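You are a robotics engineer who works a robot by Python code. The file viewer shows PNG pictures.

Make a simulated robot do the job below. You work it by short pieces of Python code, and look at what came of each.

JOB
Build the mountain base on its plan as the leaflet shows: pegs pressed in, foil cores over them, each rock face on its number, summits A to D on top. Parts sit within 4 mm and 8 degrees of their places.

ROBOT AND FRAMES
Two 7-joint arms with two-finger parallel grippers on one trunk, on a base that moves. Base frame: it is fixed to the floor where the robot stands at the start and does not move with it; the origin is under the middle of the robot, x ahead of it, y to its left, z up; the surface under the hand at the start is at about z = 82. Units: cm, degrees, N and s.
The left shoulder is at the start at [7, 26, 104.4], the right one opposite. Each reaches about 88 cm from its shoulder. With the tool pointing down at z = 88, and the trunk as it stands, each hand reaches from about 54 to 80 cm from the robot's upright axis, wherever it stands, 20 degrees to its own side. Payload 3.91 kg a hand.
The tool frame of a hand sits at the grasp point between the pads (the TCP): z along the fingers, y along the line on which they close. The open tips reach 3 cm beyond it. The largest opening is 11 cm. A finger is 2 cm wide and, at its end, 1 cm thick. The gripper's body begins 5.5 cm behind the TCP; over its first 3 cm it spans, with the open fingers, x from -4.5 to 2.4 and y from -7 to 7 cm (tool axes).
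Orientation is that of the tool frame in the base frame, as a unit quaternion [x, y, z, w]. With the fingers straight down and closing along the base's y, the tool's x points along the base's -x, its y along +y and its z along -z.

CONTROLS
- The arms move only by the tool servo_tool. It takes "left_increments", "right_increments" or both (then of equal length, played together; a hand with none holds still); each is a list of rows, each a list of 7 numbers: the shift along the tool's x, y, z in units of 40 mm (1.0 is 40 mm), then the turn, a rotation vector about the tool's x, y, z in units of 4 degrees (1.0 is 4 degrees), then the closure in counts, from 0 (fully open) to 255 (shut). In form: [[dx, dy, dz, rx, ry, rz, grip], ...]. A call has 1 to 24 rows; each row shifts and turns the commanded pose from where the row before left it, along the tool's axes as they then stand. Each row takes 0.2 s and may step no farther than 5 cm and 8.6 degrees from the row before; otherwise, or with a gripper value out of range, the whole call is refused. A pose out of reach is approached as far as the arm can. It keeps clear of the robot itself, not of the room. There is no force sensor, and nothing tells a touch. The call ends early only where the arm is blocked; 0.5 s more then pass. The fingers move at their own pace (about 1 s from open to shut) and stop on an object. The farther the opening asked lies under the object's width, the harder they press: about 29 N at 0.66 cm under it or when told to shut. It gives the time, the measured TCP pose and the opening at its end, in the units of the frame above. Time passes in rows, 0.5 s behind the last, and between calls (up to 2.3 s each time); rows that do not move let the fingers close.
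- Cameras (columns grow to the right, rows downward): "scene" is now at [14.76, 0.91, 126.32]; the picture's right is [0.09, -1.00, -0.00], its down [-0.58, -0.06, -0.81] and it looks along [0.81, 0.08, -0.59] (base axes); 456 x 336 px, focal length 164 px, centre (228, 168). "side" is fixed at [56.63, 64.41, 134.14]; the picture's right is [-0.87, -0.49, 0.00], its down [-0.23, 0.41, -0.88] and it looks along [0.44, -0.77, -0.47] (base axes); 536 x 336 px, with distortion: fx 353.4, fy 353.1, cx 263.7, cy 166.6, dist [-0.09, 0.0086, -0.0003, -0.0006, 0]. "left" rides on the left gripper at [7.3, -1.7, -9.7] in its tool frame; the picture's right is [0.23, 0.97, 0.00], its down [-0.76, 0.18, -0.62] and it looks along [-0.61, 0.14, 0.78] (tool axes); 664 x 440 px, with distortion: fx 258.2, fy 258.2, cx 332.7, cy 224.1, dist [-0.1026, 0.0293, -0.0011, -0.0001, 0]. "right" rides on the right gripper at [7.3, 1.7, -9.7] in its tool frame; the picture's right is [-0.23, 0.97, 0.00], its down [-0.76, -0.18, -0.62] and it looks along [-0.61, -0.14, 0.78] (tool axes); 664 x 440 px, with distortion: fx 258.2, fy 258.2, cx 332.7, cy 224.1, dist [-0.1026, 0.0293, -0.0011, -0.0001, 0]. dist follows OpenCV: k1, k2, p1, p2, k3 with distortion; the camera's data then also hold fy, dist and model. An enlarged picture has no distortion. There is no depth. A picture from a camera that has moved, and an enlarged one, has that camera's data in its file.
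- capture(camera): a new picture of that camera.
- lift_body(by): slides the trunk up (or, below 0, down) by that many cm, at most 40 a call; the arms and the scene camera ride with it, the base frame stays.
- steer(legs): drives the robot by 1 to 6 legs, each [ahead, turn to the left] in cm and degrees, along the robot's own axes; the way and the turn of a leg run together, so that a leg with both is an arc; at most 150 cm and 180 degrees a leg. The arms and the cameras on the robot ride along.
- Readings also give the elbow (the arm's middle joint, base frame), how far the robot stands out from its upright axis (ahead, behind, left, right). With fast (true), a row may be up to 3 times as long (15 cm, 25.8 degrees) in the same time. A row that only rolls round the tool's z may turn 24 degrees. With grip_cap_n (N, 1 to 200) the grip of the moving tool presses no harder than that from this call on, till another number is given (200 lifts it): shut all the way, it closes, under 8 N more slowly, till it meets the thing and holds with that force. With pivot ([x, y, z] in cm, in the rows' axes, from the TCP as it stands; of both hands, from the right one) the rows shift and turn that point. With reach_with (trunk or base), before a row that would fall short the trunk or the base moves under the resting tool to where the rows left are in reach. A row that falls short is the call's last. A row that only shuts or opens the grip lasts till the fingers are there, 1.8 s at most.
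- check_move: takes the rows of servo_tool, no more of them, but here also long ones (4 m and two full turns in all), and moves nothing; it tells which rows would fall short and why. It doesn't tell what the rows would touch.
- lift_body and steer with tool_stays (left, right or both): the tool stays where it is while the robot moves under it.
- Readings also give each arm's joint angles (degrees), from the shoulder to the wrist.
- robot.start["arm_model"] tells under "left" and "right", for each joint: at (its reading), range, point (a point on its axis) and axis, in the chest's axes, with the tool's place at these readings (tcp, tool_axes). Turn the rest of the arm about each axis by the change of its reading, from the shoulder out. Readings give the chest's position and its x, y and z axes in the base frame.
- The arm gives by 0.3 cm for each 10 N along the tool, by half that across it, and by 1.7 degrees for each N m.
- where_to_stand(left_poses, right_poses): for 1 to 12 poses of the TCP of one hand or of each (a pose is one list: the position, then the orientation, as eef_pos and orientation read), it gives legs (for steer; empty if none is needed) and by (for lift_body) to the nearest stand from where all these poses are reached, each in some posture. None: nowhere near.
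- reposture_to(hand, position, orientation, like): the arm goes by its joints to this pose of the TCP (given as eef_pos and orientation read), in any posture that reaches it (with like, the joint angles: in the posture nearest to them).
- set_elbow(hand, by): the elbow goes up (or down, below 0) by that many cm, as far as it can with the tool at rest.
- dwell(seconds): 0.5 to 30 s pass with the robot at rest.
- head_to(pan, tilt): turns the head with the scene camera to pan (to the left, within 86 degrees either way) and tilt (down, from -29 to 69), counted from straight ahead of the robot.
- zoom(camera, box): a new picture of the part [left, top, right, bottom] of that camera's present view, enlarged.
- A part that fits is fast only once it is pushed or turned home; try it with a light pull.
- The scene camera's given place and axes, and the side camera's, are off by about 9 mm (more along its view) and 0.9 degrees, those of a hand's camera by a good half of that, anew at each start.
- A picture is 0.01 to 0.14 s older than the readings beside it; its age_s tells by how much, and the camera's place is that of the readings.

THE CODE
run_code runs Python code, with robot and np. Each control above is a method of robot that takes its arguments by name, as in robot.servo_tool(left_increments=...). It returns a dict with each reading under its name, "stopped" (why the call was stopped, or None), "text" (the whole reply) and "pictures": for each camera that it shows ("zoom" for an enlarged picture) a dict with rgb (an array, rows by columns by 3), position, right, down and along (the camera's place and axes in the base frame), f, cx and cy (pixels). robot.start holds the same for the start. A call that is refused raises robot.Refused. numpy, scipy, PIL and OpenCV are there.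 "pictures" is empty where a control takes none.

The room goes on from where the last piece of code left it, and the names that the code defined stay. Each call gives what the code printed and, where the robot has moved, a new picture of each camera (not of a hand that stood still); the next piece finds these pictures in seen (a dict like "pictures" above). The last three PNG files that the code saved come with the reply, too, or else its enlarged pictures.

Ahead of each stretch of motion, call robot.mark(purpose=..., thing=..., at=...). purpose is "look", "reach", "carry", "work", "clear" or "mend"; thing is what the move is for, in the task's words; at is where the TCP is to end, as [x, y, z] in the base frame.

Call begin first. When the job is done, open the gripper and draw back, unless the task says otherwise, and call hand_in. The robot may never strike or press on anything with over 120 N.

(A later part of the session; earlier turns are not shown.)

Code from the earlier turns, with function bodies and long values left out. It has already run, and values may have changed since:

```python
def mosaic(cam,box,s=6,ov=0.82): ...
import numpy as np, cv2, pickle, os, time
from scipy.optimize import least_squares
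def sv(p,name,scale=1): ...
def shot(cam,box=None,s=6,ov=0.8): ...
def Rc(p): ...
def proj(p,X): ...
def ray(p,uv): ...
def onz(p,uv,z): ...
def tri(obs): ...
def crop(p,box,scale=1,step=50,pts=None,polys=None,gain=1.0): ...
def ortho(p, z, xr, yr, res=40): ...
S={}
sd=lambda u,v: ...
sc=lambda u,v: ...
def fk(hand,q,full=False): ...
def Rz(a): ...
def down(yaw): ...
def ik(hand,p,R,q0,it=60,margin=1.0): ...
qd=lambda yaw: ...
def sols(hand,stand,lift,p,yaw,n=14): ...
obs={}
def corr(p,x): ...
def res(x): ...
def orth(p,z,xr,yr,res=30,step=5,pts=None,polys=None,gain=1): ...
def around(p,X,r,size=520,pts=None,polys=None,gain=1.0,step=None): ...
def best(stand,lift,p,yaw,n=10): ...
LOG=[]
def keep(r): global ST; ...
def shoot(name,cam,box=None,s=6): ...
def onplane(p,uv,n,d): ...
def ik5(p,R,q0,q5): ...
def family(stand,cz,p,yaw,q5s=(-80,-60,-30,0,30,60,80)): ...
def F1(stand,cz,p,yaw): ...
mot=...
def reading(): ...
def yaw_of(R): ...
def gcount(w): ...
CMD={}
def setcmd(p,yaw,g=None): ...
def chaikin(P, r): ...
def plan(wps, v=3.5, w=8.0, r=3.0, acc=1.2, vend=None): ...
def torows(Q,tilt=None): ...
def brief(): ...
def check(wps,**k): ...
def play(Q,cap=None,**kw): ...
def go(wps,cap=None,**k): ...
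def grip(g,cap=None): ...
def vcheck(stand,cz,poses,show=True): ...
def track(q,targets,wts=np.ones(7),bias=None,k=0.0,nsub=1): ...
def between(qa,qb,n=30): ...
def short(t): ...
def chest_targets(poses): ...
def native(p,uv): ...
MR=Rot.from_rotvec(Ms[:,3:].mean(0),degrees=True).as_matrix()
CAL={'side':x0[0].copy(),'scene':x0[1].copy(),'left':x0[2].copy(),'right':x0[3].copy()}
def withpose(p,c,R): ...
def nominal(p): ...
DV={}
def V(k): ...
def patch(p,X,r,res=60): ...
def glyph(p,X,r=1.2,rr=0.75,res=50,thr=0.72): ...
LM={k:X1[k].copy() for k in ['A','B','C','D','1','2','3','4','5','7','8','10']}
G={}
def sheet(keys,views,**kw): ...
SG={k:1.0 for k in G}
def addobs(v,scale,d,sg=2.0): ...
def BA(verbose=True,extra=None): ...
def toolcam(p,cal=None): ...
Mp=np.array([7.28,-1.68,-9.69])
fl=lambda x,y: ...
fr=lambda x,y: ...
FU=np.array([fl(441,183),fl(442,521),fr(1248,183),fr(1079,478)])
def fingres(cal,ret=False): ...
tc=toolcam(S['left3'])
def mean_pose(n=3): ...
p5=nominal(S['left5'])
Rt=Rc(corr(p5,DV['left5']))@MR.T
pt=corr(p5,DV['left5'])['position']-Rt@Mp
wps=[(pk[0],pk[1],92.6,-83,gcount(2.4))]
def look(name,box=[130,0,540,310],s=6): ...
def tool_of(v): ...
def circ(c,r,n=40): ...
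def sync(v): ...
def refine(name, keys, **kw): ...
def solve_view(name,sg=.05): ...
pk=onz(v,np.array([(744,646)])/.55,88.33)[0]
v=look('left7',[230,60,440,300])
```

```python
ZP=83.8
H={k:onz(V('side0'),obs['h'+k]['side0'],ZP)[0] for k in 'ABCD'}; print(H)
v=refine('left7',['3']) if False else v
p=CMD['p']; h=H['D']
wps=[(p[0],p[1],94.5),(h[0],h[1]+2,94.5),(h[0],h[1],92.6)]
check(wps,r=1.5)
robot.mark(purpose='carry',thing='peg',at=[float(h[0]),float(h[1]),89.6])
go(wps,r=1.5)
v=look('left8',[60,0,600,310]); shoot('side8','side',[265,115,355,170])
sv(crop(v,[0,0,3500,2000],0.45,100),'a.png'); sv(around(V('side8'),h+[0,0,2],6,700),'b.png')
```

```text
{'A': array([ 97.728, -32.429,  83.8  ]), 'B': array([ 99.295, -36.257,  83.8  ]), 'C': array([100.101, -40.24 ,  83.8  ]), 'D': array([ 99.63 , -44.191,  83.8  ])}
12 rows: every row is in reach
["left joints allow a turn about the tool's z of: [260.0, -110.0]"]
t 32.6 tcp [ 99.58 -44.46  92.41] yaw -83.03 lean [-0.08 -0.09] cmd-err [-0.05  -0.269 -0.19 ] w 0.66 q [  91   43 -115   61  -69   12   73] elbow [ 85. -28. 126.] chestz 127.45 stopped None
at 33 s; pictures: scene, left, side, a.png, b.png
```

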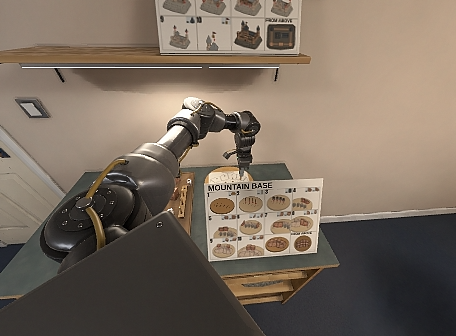

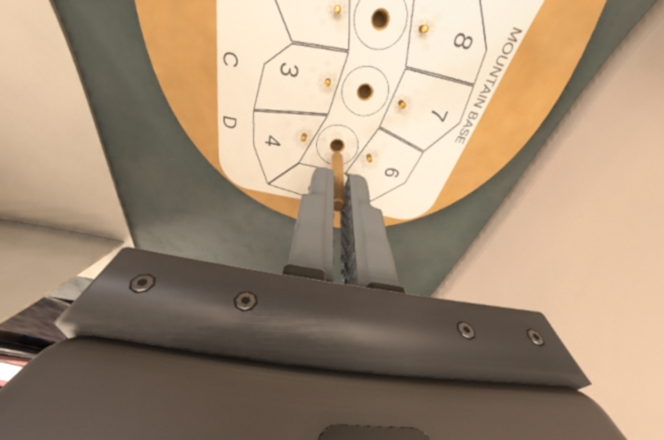

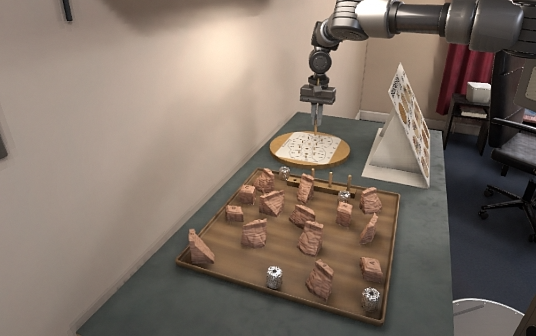

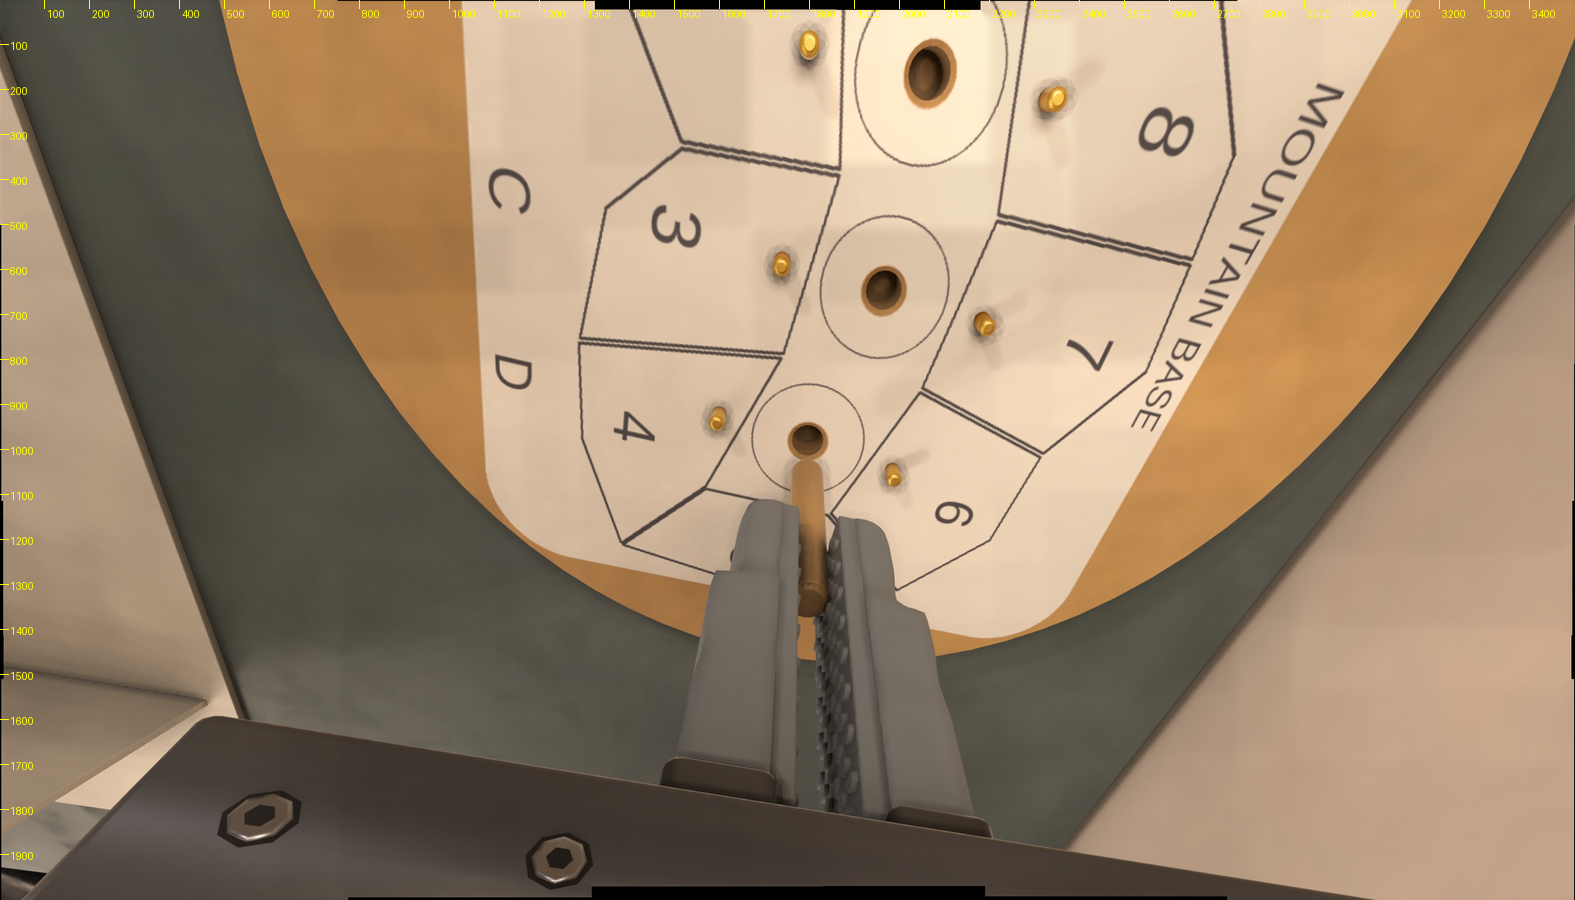

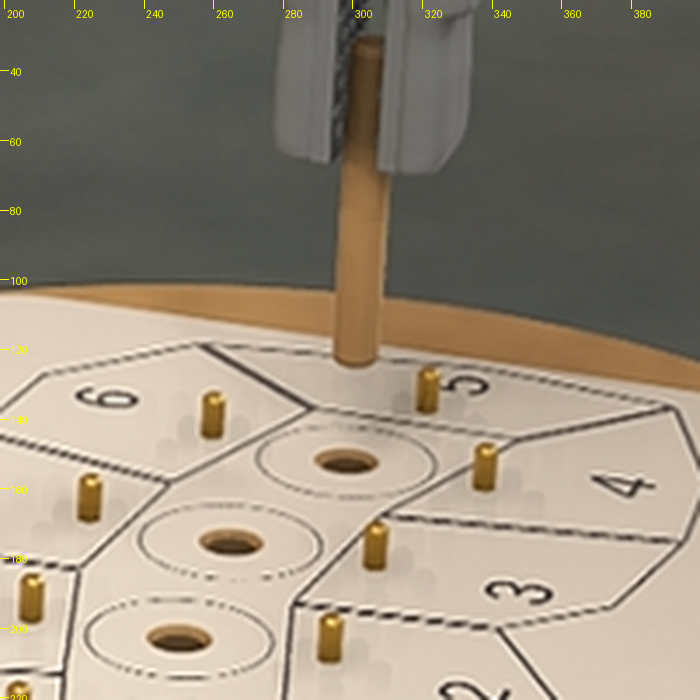

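```python
def holec(p,X,res=80):
    X=np.array(X,float)
    for it in range(3):
        im,P3=patch(p,X,1.0,res); b=im[...,2].astype(np.float32); n=len(b); c=(n-1)/2
        yy,xx=np.mgrid[:n,:n]; rr=np.hypot(yy-c,xx-c)/res
        bg=np.median(b[(rr>.75)&(rr<.95)]); m=((b<bg*0.68)&(rr<.85)).astype(np.uint8)
        k,lab,st,cen=cv2.connectedComponentsWithStats(m)
        if k<2: return None,im
        i=1+np.argmax(st[1:,4]); m=(lab==i)
        X=P3[m].mean(0)
    im=im.copy(); cv2.circle(im,(n//2,n//2),int(np.sqrt(m.sum()/np.pi)),(0,255,0),1); cv2.putText(im,'%.2f'%(2*np.sqrt(m.sum()/np.pi)/res),(2,12),0,.4,(255,0,0))
    return proj(p,X)[0],im
for k in 'ABCD': LM['ph'+k]=H[k].copy()
ims=[]
for vn,ks in [('side0','ABCD'),('left1','ABCD'),('left5','AB'),('left8','BCD'),('right1','ABCD')]:
    for k in ks:
        uv,im=holec(V(vn),LM['ph'+k]); G['ph'+k,vn]=uv; SG['ph'+k,vn]=1.5; ims.append(cv2.resize(im,(90,90)))
im2=sheet(['p3','p4','p6','p7','p8','pC','pD'],['left8'],r=1.3,rr=0.8,thr=0.78)
uv,im=glyph(V('left7'),LM['3']); G['3','left7']=uv
sv(np.hstack(ims),'a.png'); sv(im2,'b.png')
s=BA(1,fingres); print(fingres(CAL['left'],True)[0]); print({k:LM[k] for k in LM if k[:2]=='ph'}, LM['tFL'],LM['peg2'])
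print({k:DV[k].round(2) for k in ['left5','left6','left7','left8']})
```

```text
side [-0.329 -0.556  1.14   0.03  -0.622  0.264] +- [0.11 0.12 0.11 0.05 0.06 0.07]
scene [-0.206  0.003 -0.495 -1.132  0.814 -0.433] +- [0.11 0.14 0.11 0.08 0.08 0.06]
left [-0.178  0.003  0.317  0.038 -0.336 -0.488] +- [0.02 0.05 0.1  0.05 0.05 0.05]
right [-0.342 -0.259  0.128 -0.263  0.037  0.464] +- [0.08 0.12 0.1  0.09 0.07 0.07]
left0 10 rms 1.87 worst peg3 4.8 dv [ 0.05  0.03  0.03 -0.    0.02 -0.01]
left1 32 rms 1.00 worst phD 4.0 dv [ 0.01 -0.02  0.01 -0.   -0.01  0.01]
left6 5 rms 1.96 worst peg3 3.1 dv [ 0.02 -0.04 -0.12  0.01  0.01 -0.01]
right0 12 rms 1.65 worst peg3 5.4 dv [-0.01 -0.03 -0.03 -0.    0.01 -0.02]
[0.977 0.078 2.979]
{'phA': array([ 97.652, -32.489,  83.801]), 'phB': array([ 99.184, -36.296,  83.802]), 'phC': array([ 99.972, -40.217,  83.801]), 'phD': array([ 99.66 , -44.457,  83.799])} [45.581 39.767 81.872] [ 88.516 -15.726  88.367]
{'left5': array([-0.07,  0.01, -0.02,  0.01, -0.01, -0.01]), 'left6': array([ 0.02, -0.04, -0.12,  0.01,  0.01, -0.01]), 'left7': array([-0.03,  0.03,  0.  , -0.  , -0.01, -0.  ]), 'left8': array([ 0.07,  0.01,  0.01, -0.  ,  0.02,  0.01])}
at 33 s; pictures: a.png, b.png
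```

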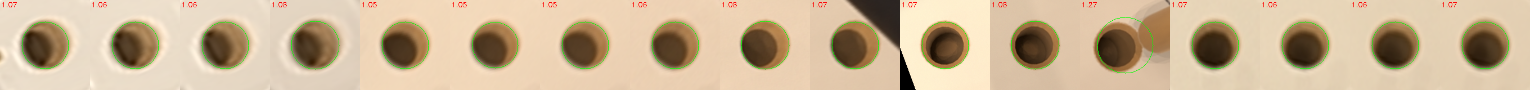

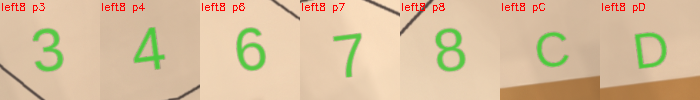

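```python
addobs('left8',.45,{'phD':(808,441)},2.0); G.pop(('peg3','right0')); G.pop(('peg3','left0'))
s=BA(1,fingres); print({k:LM[k] for k in LM if k[:2]=='ph'})
v=V('left8'); pt,Rt=tool_of(v); print(pt,np.degrees(Rt[:2,2]),yaw_of(Rt))
def cyl(p,c0,c1,r):
    c0=np.array(c0,float);c1=np.array(c1,float); a=(c1-c0)/np.linalg.norm(c1-c0); n=np.cross(a,c0-p['position']); n/=np.linalg.norm(n)
    return [proj(p,circ(c0,r)),proj(p,circ(c1,r)),proj(p,[c0+n*r,c1+n*r]),proj(p,[c0-n*r,c1-n*r])]
def showpeg(v,vs,top,bot,hole,r=.39):
    G1=(0,255,0)
    a=around(v,(top+bot)/2+[0,0,-1],2.6,760,polys=[(q,G1) for q in cyl(v,top,bot,r)]+[(proj(v,circ(hole,.53)),(0,255,255))],step=50)
    b=around(vs,(top+bot)/2+[0,0,-1],4.5,760,polys=[(q,G1) for q in cyl(vs,top,bot,r)]+[(proj(vs,circ(hole,.53)),(0,255,255))])
    return np.hstack([a,b])
top=pt+Rt@[0.1,0,1.2]; bot=pt+Rt@[0.1,0,7.2]
sv(showpeg(v,V('side8'),top,bot,LM['phD']),'a.png')
```

```text
side [-0.333 -0.572  1.129  0.026 -0.619  0.271] +- [0.11 0.12 0.11 0.05 0.06 0.07]
scene [-0.206  0.015 -0.498 -1.119  0.813 -0.429] +- [0.11 0.14 0.11 0.08 0.08 0.06]
left [-0.179  0.001  0.308  0.024 -0.336 -0.479] +- [0.02 0.05 0.1  0.05 0.05 0.05]
right [-0.353 -0.276  0.138 -0.269  0.052  0.48 ] +- [0.08 0.12 0.1  0.09 0.07 0.07]
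left0 9 rms 1.22 worst peg4 3.5 dv [ 0.04  0.03  0.02 -0.    0.03 -0.01]
{'phA': array([ 97.648, -32.483,  83.809]), 'phB': array([ 99.181, -36.297,  83.81 ]), 'phC': array([ 99.969, -40.219,  83.809]), 'phD': array([ 99.591, -44.271,  83.809])}
[ 99.63  -44.431  92.476] [-0.169  0.024] -83.06605232192474
at 33 s; pictures: a.png
```

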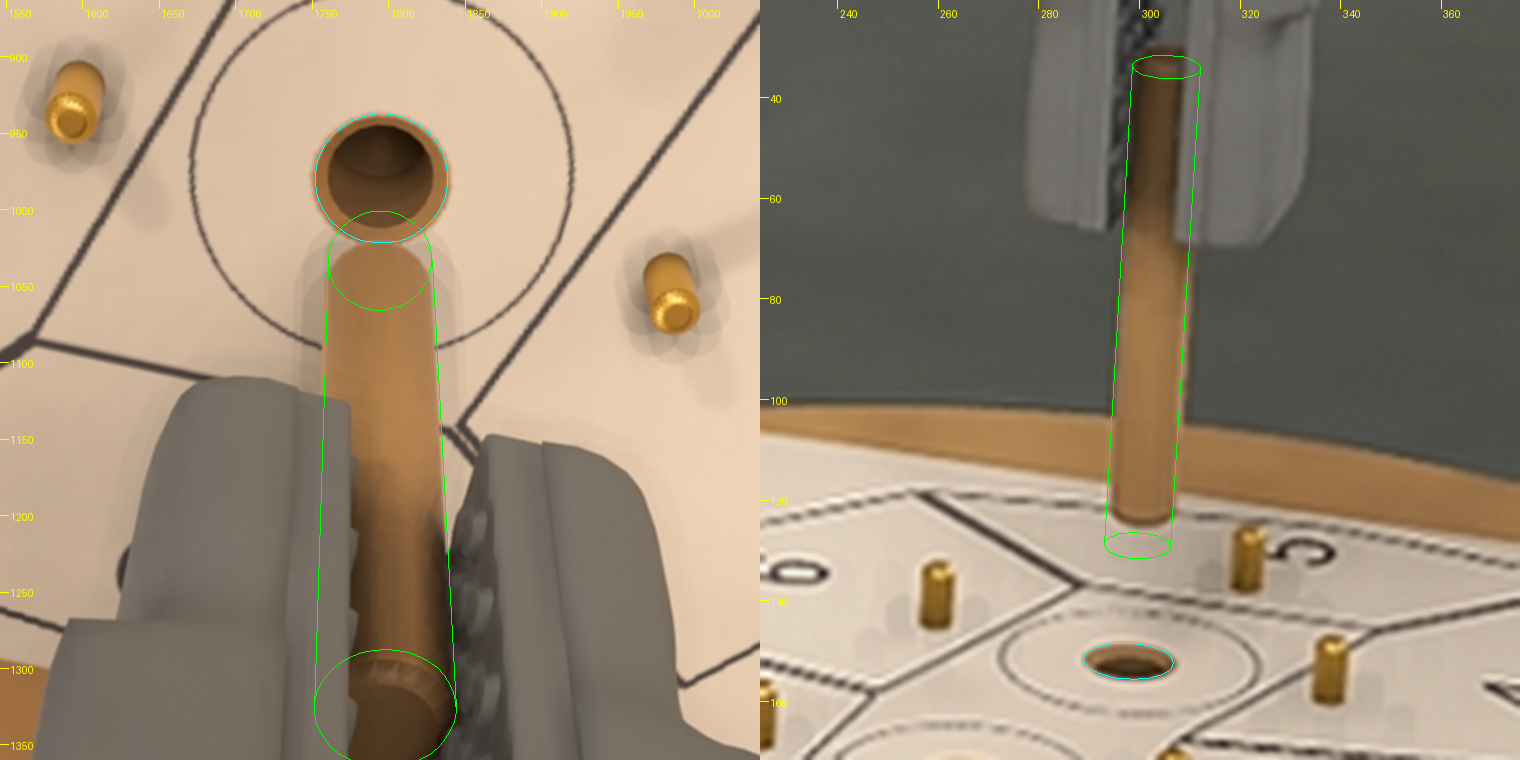

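```python
sync(v); h=LM['phD']
robot.mark(purpose='work',thing='peg',at=[float(h[0]),float(h[1]),89.4])
go([(h[0],h[1],91.4,-83),(h[0],h[1],90.15)],v=0.7,acc=0.4,r=0.3)
def pegcheck(n,hole,zb=6.86):
    v=look('left'+n,[250,90,420,260]); shoot('side'+n,'side',[275,115,345,165]); pt,Rt=tool_of(v)
    print('tool',pt)
    sv(showpeg(v,V('side'+n),pt+Rt@[0.1,0,1.07],pt+Rt@[0,0,zb],hole),'a.png')
pegcheck('9',h)
```

```text
["left joints allow a turn about the tool's z of: [260.0, -110.0]"]
t 33.9 tcp [ 99.51 -44.37  90.16] yaw -82.87 lean [ 0.09 -0.08] cmd-err [-0.081 -0.099  0.01 ] w 0.66 q [  88   42 -115   59  -67   12   72] elbow [ 85. -28. 125.] chestz 127.45 stopped None
tool [ 99.443 -44.318  90.196]
at 34 s; pictures: scene, left, side, a.png
```

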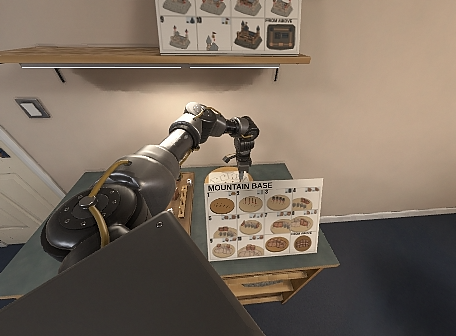

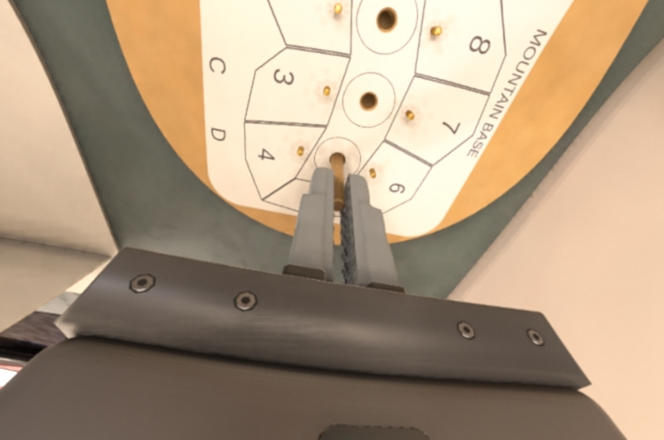

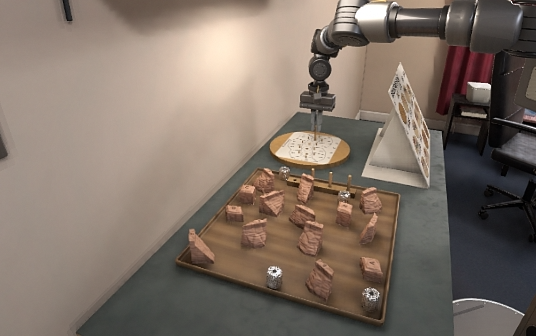

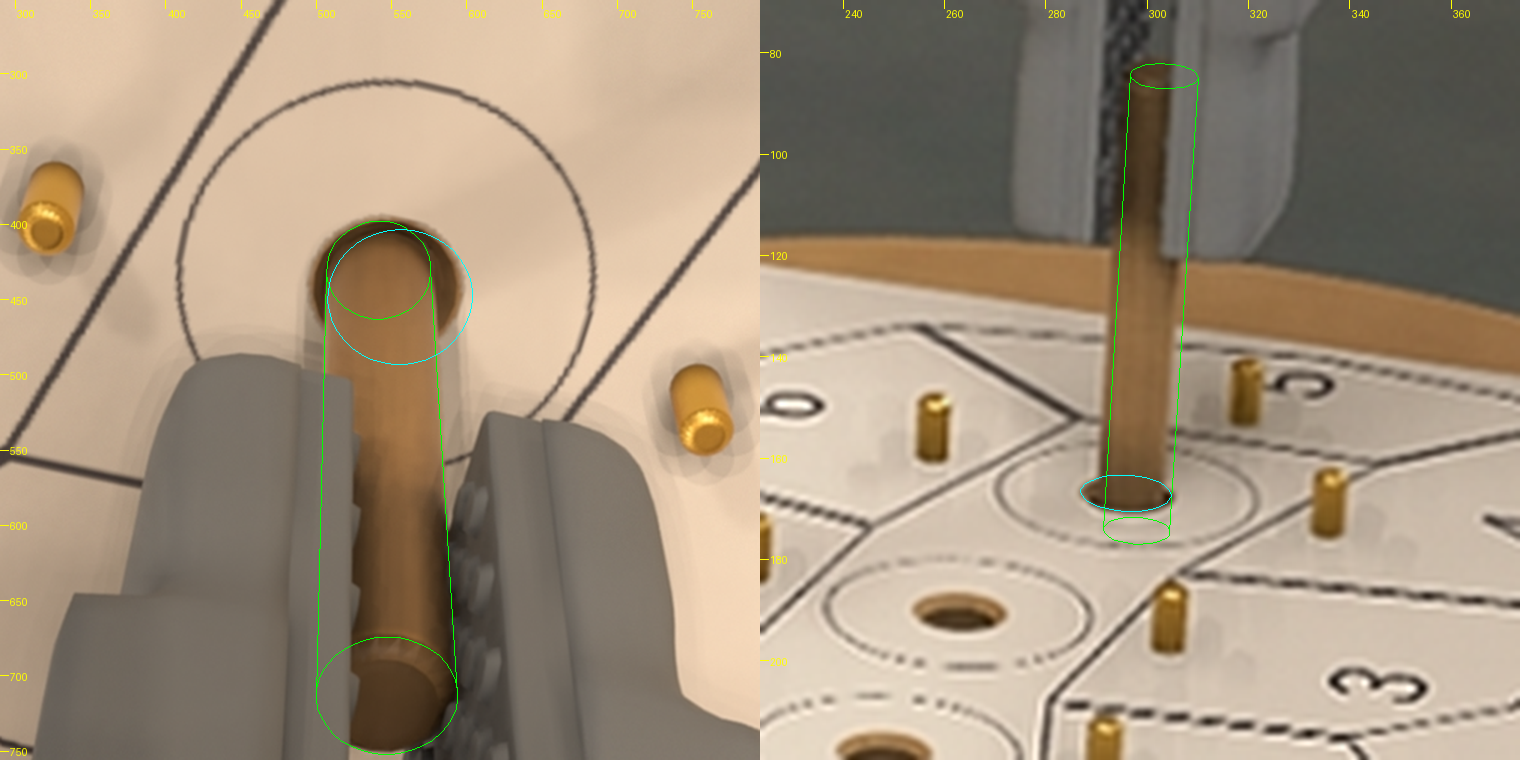

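```python
def planpose(name,keys=None,show=False):
    v=V(name); ok=[]
    for k in (keys or [k for k in LM if k[0]=='p' and not k.startswith('peg')]):
        u=proj(v,LM[k])[0]; hh,ww=v['rgb'].shape[:2]
        if not(60<u[0]<ww-60 and 60<u[1]<hh-60): continue
        uv,im=holec(v,LM[k]) if k[:2]=='ph' else glyph(v,LM[k],r=1.3,rr=0.8,thr=0.78)
        if uv is None or np.linalg.norm(onz(v,uv,LM[k][2])[0]-LM[k])>0.3: continue
        G[k,name]=uv; SG[k,name]=1.0
    return solve_view(name)
go([(h[0],h[1],89.1)],v=0.4,acc=0.3)
v=look('left10',[180,0,500,260]); v=planpose('left10',['p3','p4','p6','p7','p8','pC','pD','phB','phC']); shoot('side10','side',[275,115,345,165]); pt,Rt=tool_of(v); print(pt)
sv(showpeg(v,V('side10'),pt+Rt@[0.1,0,1.07],pt+Rt@[0,0,6.86],h),'a.png')
```

```text
["left joints allow a turn about the tool's z of: [260.0, -110.0]"]
t 35.2 tcp [ 99.61 -44.42  89.42] yaw -82.94 lean [-0.07 -0.25] cmd-err [ 0.019 -0.149  0.32 ] w 0.66 q [  87   42 -115   58  -66   12   72] elbow [ 85. -28. 125.] chestz 127.55 stopped None
left10 dv [ 0.07 -0.03 -0.01  0.01 -0.01  0.05] res {'p3': 0.3, 'p4': 0.4, 'p6': 0.2, 'p7': 0.3, 'p8': 0.9, 'pC': 0.5, 'pD': 0.3, 'phB': 0.3, 'phC': 0.1}
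[ 99.579 -44.328  89.487]
at 35 s; pictures: scene, left, side, a.png
```

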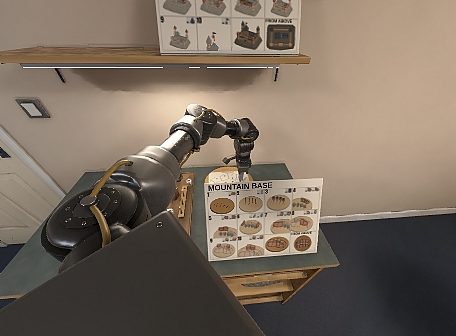

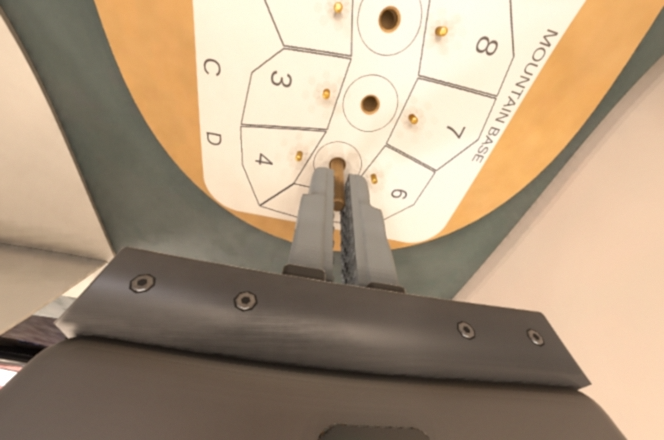

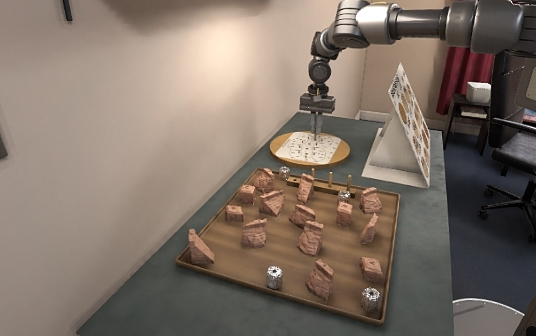

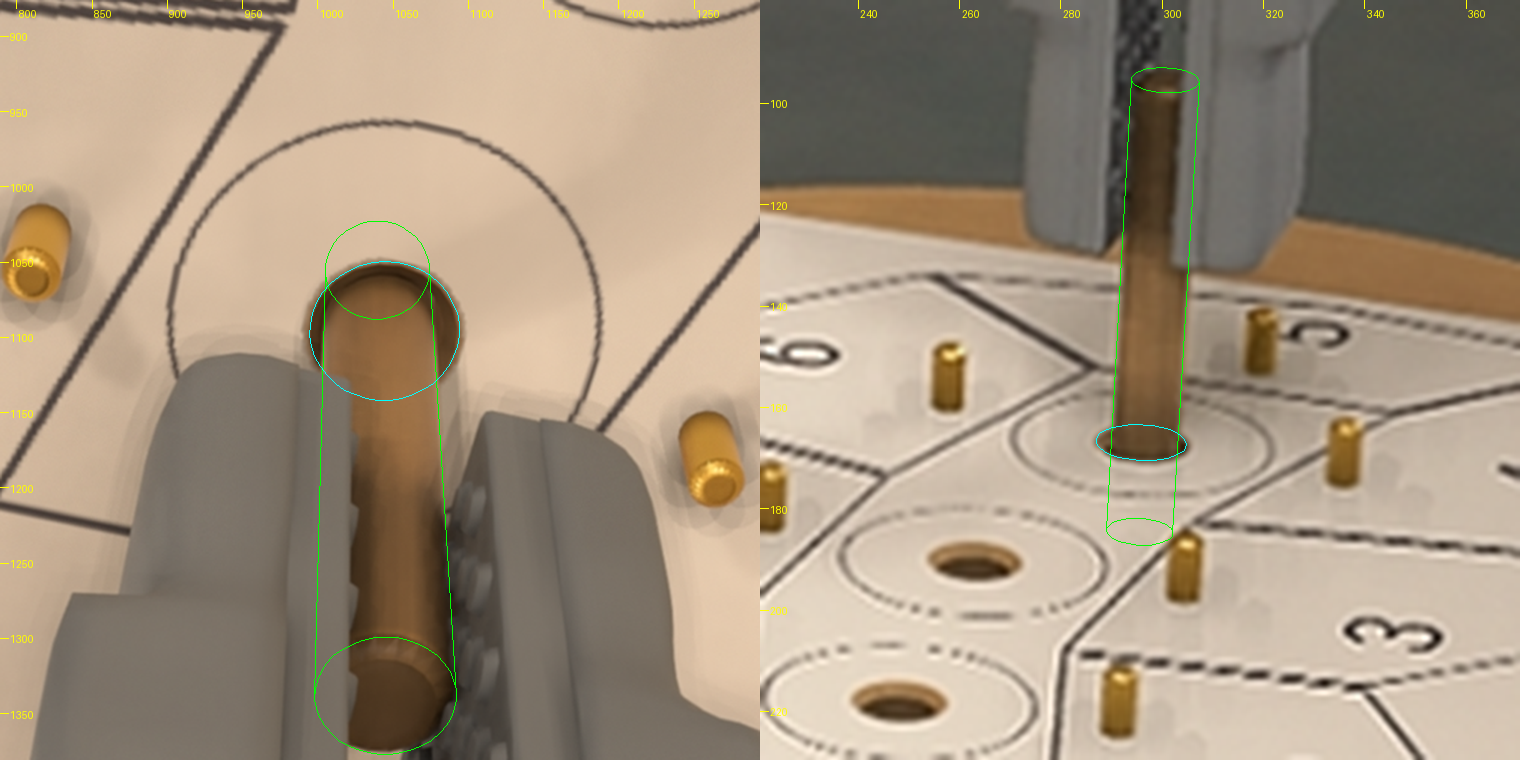

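```python
v=V('left8'); ims=[]
for k in 'BCD':
    c=LM['ph'+k]; a=around(v,c+[0,0,-.5],0.9,520,gain=2.5)
    b=around(v,c+[0,0,-.5],0.9,520,gain=2.5,polys=[proj(v,circ(c+[0,0,-d],.41)) for d in (0.15,1.0,1.2,1.5)])
    ims.append(np.vstack([a,b]))
sv(np.hstack(ims),'a.png')
```

```text
at 35 s; pictures: a.png
```

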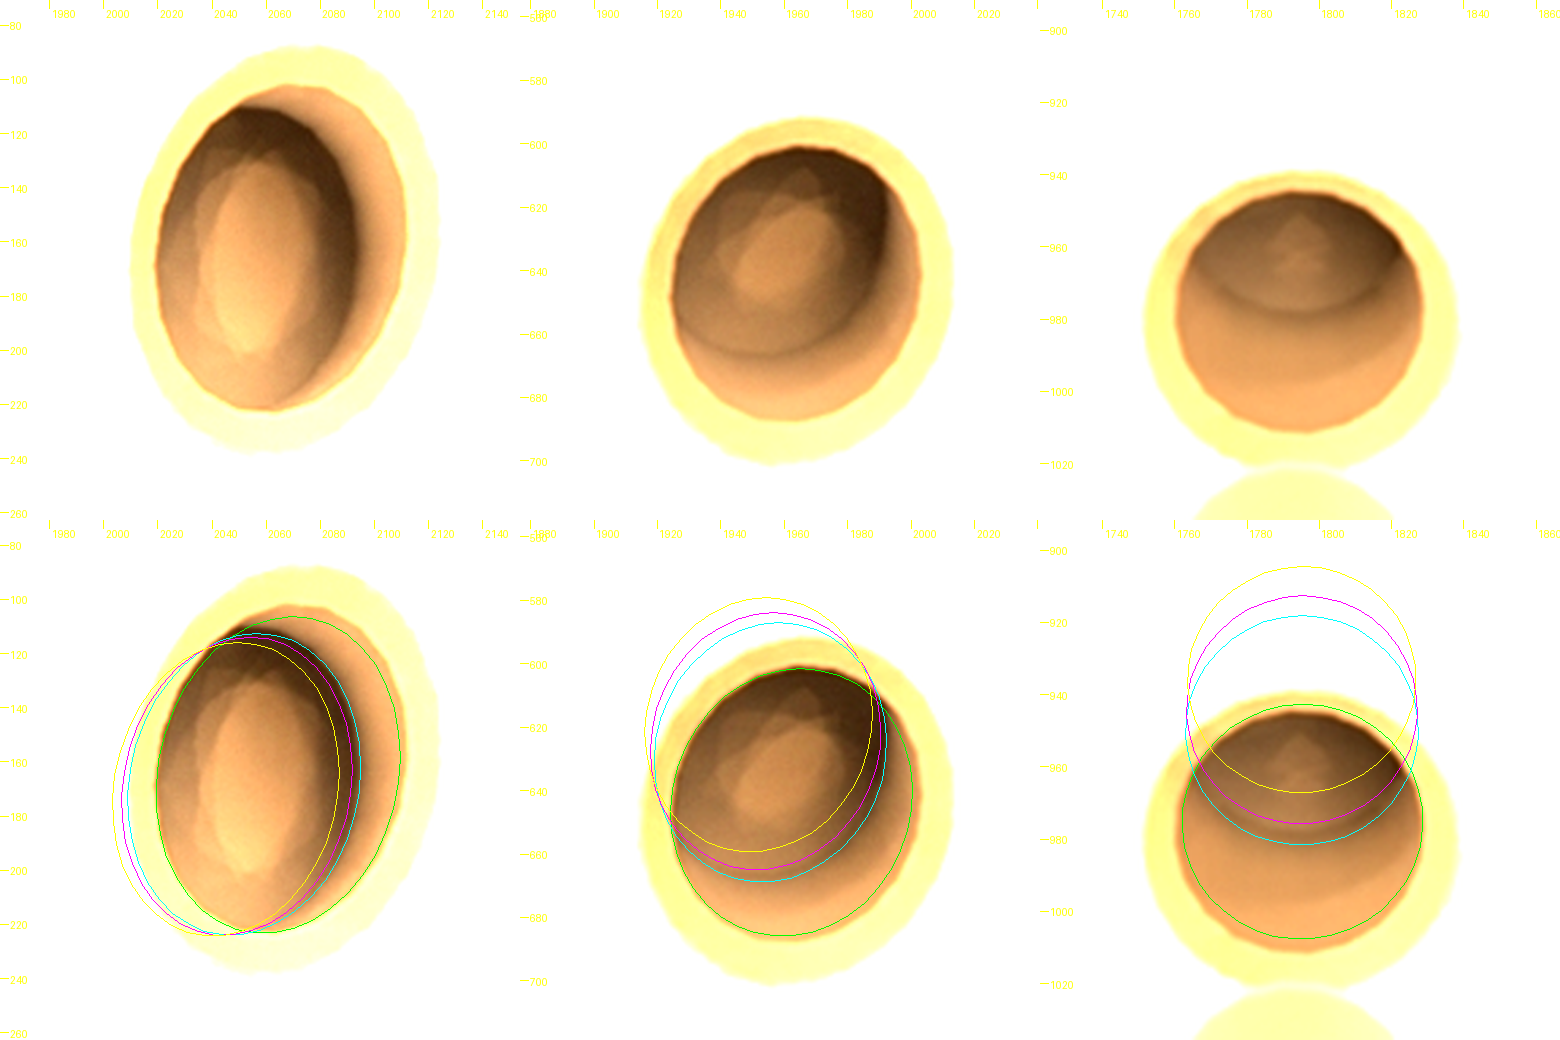

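```python
go([(h[0],h[1],88.75)],v=0.4,acc=0.3)
v=look('left11',[180,0,500,260]); v=planpose('left11',['p3','p4','p6','p7','p8','pC','pD','phB','phC']); shoot('side11','side',[275,115,345,165]); pt,Rt=tool_of(v); print(pt)
sv(showpeg(v,V('side11'),h+[0,0,4.6],h+[0,0,-1.2],h),'a.png',0.7)
```

```text
["left joints allow a turn about the tool's z of: [260.0, -110.0]"]
t 35.8 tcp [ 99.48 -44.37  89.36] yaw -82.94 lean [ 0.02 -0.32] cmd-err [-0.111 -0.099  0.61 ] w 0.66 q [  87   42 -115   58  -66   12   72] elbow [ 84. -28. 124.] chestz 127.47 stopped None
left11 dv [ 0.08 -0.01  0.01  0.01 -0.    0.03] res {'p3': 0.1, 'p4': 0.4, 'p6': 0.5, 'p7': 0.4, 'p8': 0.7, 'pC': 0.4, 'pD': 0.2, 'phB': 0.7, 'phC': 0.1}
[ 99.569 -44.325  89.387]
at 36 s; pictures: scene, side, a.png
```

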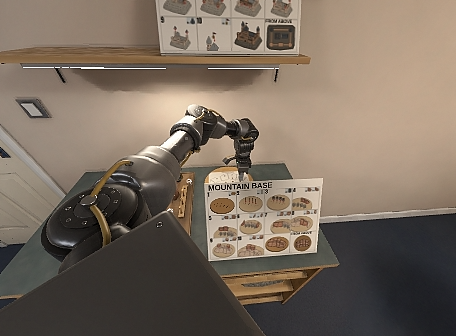

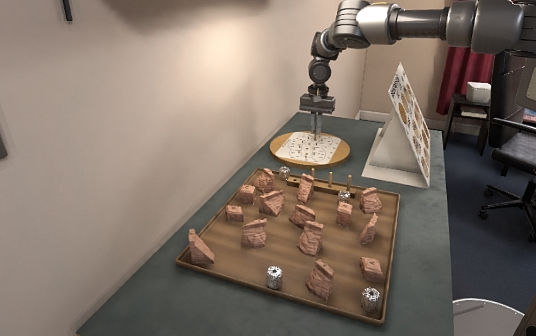

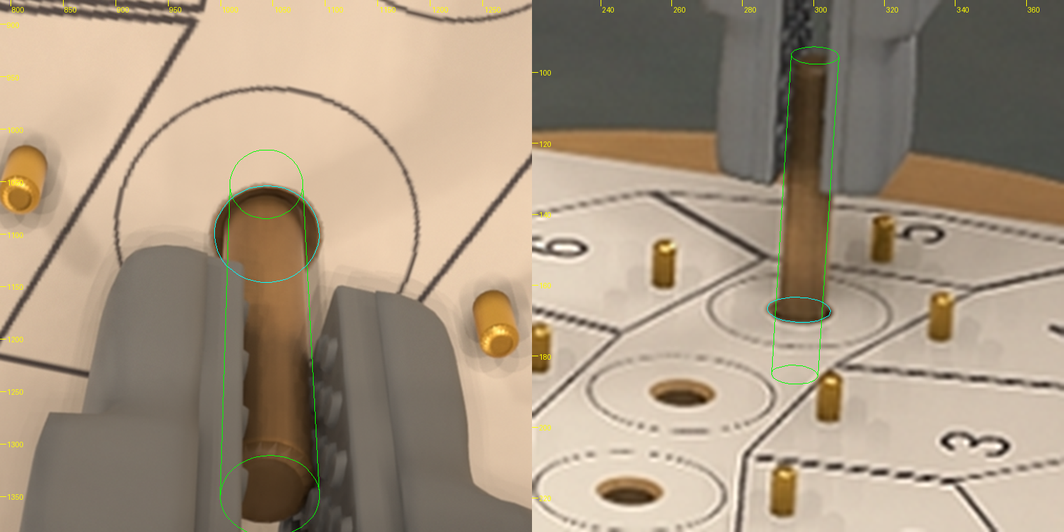

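```python
def seq(*parts):
    # parts: ('go',wps,opts) | ('grip',g) | ('wait',n); one list of samples, planned on from the commanded pose
    save=dict(CMD); Q=[]
    for pt in parts:
        if pt[0]=='go': q=plan(pt[1],**(pt[2] if len(pt)>2 else {}))
        elif pt[0]=='grip': q=np.array([np.r_[CMD['p'],CMD['yaw'],pt[1]]])
        else: q=np.array([np.r_[CMD['p'],CMD['yaw'],CMD['g']]]*pt[1])
        Q.append(q); setcmd(q[-1][:3],q[-1][3],q[-1][4])
    CMD.update(save); return np.vstack(Q)
def chk(Q):
    idx=np.unique(np.linspace(0,len(Q)-1,min(24,len(Q))).round().astype(int))
    t=robot.check_move(left_increments=torows(Q[idx]))['text']; print(len(Q),'rows',short(t)); assert t.startswith('every'); return Q
exec(mot.replace("if extra: print(extra)","extra=[l for l in extra if 'joints allow' not in l]\n        if extra: print(extra)").replace("CMD={}",""))
h=LM['phD']; pk=LM['peg2']; GO=gcount(2.4)
robot.mark(purpose='clear',thing='peg',at=[float(h[0]),float(h[1]),93])
play(chk(seq(('go',[(h[0],h[1],89.4)]),('grip',GO),('go',[(h[0],h[1],93.2)],dict(v=2.5)))))
v=look('left12',[100,0,560,300]); v=planpose('left12',['p3','p4','p6','p7','p8','pC','pD','phB','phC']); shoot('side12','side',[275,115,345,165])
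sv(showpeg(v,V('side12'),h+[0,0,4.55],h+[0,0,-1.2],h),'a.png',0.7)
```

```text
5 rows ok
t 37.4 tcp [ 99.42 -44.31  93.22] yaw -82.94 lean [0. 0.] cmd-err [-0.171 -0.039  0.02 ] w 2.47 q [  92   44 -114   62  -70   12   73] elbow [ 85. -27. 127.] chestz 127.49 stopped None
left12 dv [ 0.18  0.04 -0.08 -0.   -0.    0.08] res {'p3': 0.2, 'p4': 0.3, 'p6': 0.4, 'p7': 0.6, 'p8': 1.0, 'pC': 1.1, 'pD': 0.6, 'phB': 0.6, 'phC': 0.2}
at 37 s; pictures: scene, left, side, a.png
```

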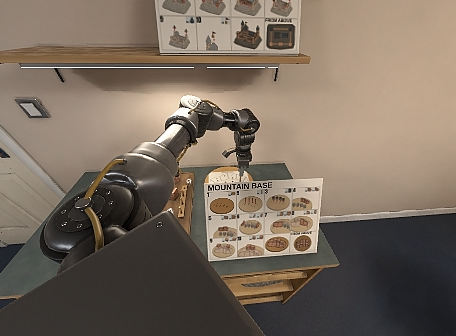

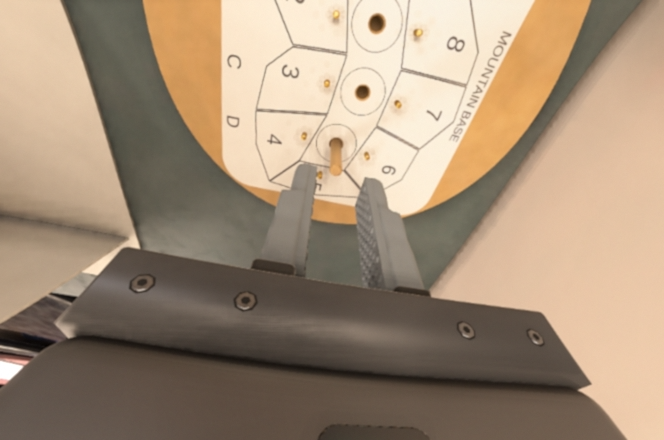

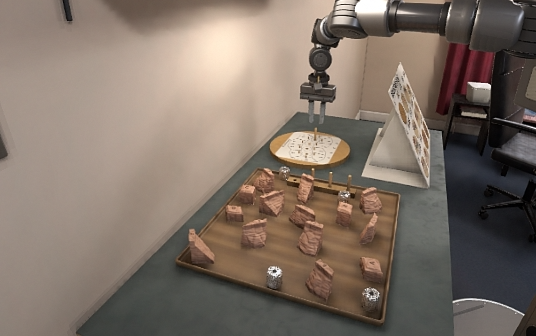

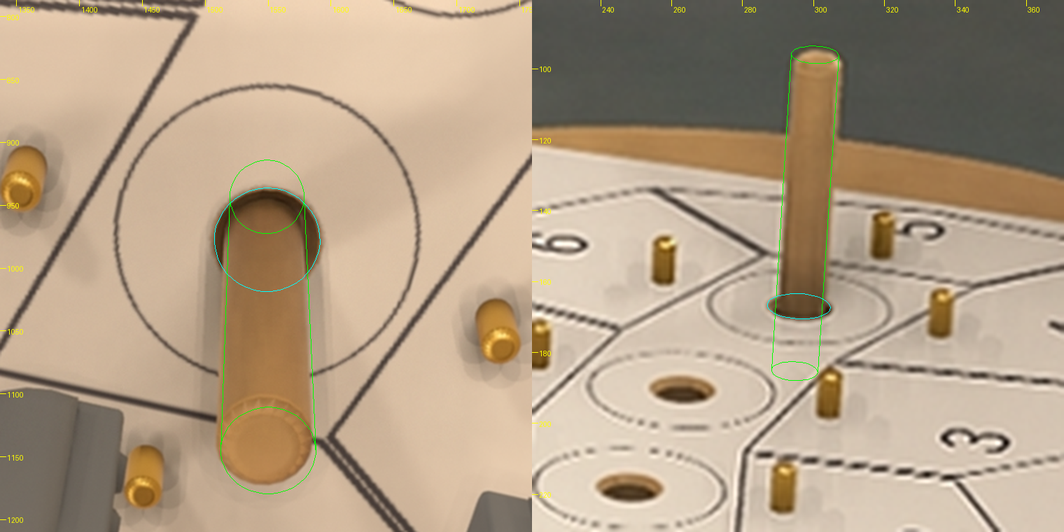

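```python
def fetch_peg(pk,h,n):
    robot.mark(purpose='reach',thing='peg',at=[float(pk[0]),float(pk[1]),89.5])
    play(chk(seq(('go',[(pk[0],pk[1],93.2),(pk[0],pk[1],89.5)],dict(r=1.5,vend=0.6)),('wait',1),('grip',255))))
    assert 0.5<ST['left_gripper_width']<0.85
    look('left%dg'%n,[100,0,560,300])
    robot.mark(purpose='carry',thing='peg',at=[float(h[0]),float(h[1]),91.6])
    play(chk(seq(('go',[(pk[0],pk[1],93.4),(h[0],h[1],93.4),(h[0],h[1],91.7)],dict(r=1.2,vend=0.6)))))
    look('left%d'%n,[100,0,560,300]); shoot('side%d'%n,'side',[275,115,345,165])
fetch_peg(LM['peg2'],LM['phC'],13)
h=LM['phC']
v=planpose('left13',['p2','p3','p4','p7','p8','p9','pB','pC','pD','phB','phA']); pt,Rt=tool_of(v); print(pt,pt-CMD['p'])
sv(showpeg(v,V('side13'),pt+Rt@[0,0,1.15],pt+Rt@[0,0,6.83],h),'a.png')
```

```text
15 rows ok
t 41.2 tcp [ 88.5  -15.77  89.49] yaw -82.94 lean [-0.08 -0.09] cmd-err [-0.013 -0.053 -0.01 ] w 0.64 q [  90   90 -116  104  -65   -6   65] elbow [ 76.   2. 127.] chestz 127.46 stopped None
12 rows ok
t 44.1 tcp [ 99.92 -40.28  91.89] yaw -82.94 lean [ 0.09 -0.08] cmd-err [-0.049 -0.061  0.19 ] w 0.64 q [  91   49 -116   66  -68   10   72] elbow [ 85. -23. 126.] chestz 127.43 stopped None
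left13 dv [ 0.06 -0.12 -0.05  0.04 -0.03  0.09] res {'p2': 0.7, 'p3': 0.4, 'p4': 0.3, 'p7': 0.4, 'p8': 0.5, 'p9': 1.5, 'pB': 1.4, 'pC': 0.5, 'pD': 0.5, 'phA': 1.5, 'phB': 0.7}
[ 99.963 -40.101  91.905] [-0.006  0.118  0.205]
at 44 s; pictures: scene, left, side, a.png
```

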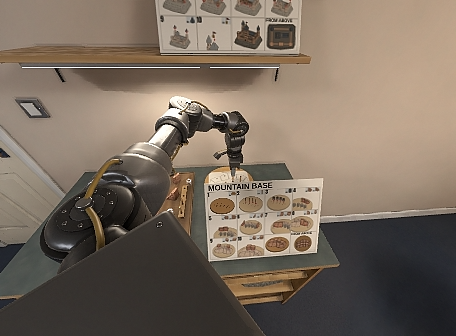

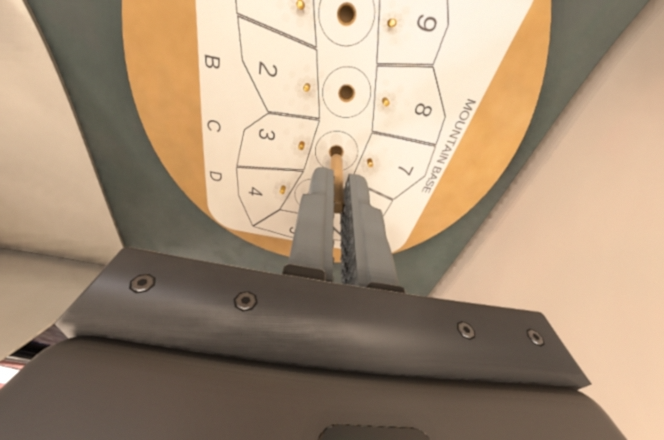

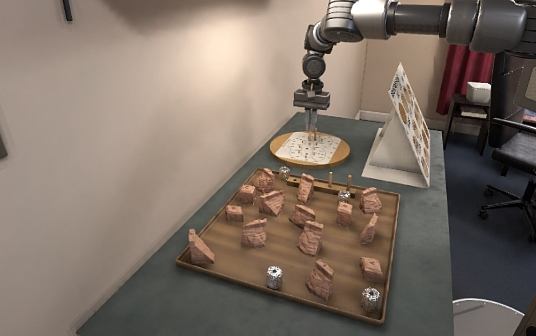

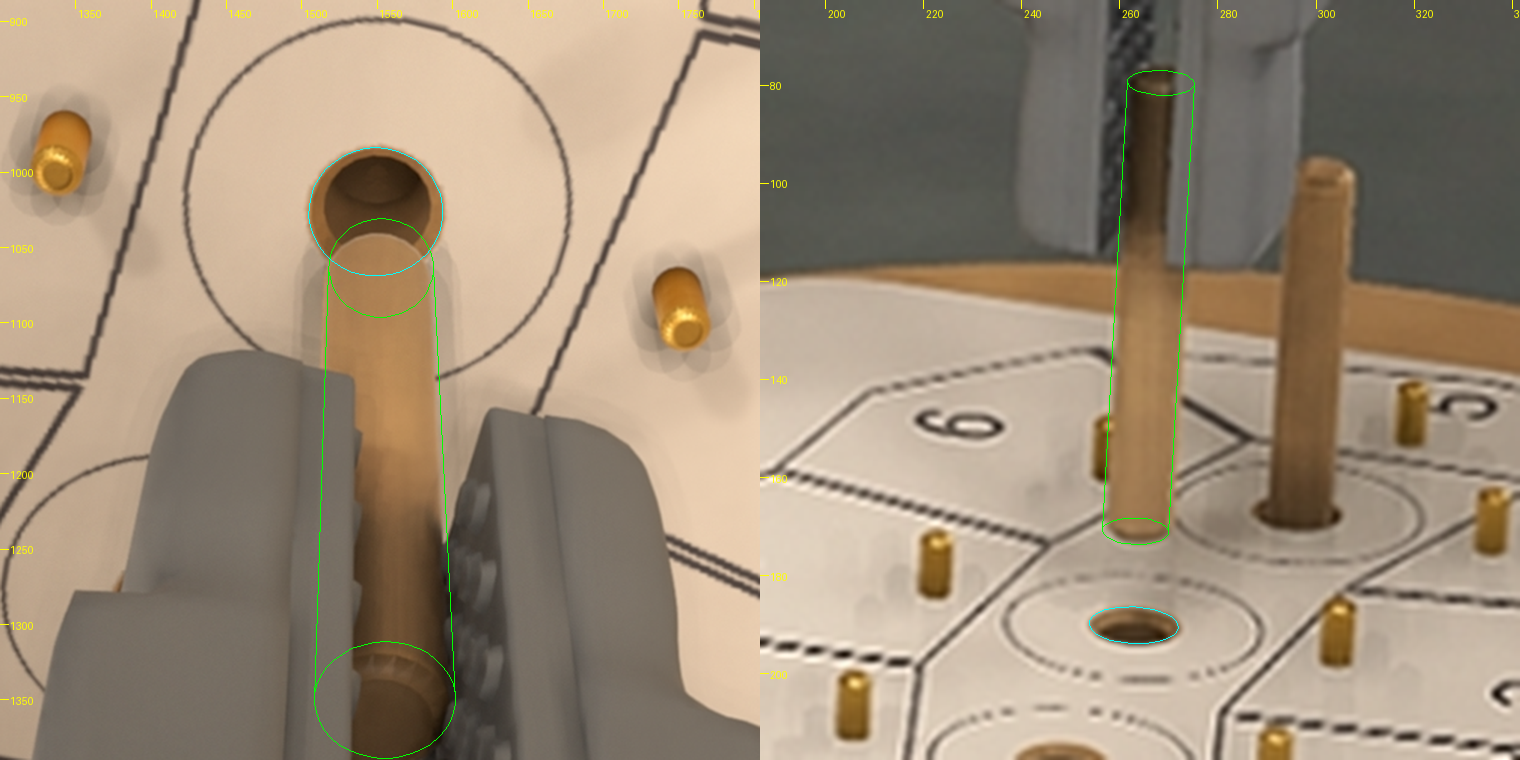

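```python
PK=['p1','p2','p3','p4','p6','p7','p8','p9','pA','pB','pC','pD']
def press_peg(v,h,xb,n,keys):
    sync(v); t=h-down(-83)@[xb,0,0]
    robot.mark(purpose='work',thing='peg',at=[float(t[0]),float(t[1]),89.4])
    play(seq(('go',[(t[0],t[1],91.0,-83),(t[0],t[1],88.75)],dict(v=0.55,acc=0.4,r=0.2))))
    look('left%d'%n,[140,0,540,260]); v=planpose('left%d'%n,keys); shoot('side%d'%n,'side',[275,115,345,165]); pt,Rt=tool_of(v); print(pt,pt-CMD['p'])
    sv(showpeg(v,V('side%d'%n),h+[0,0,4.5],h+[0,0,-1.2],h),'a.png',0.6)
press_peg(v,h,-0.1,14,PK+['phB'])
```

```text
t 46.0 tcp [100.04 -40.16  89.41] yaw -82.94 lean [ 0.5  -0.13] cmd-err [ 0.084 -0.041  0.66 ] w 0.64 q [  88   48 -115   63  -64   10   71] elbow [ 85. -24. 125.] chestz 127.52 stopped None
left14 dv [-0.02 -0.01 -0.02  0.02 -0.05  0.05] res {'p2': 0.5, 'p3': 0.3, 'p4': 0.7, 'p7': 0.4, 'p8': 0.5, 'p9': 2.4, 'pB': 1.3, 'pC': 0.3, 'pD': 0.3, 'phB': 0.5}
[ 99.923 -40.122  89.377] [-0.033 -0.003  0.627]
at 46 s; pictures: scene, right, left, side, a.png
```

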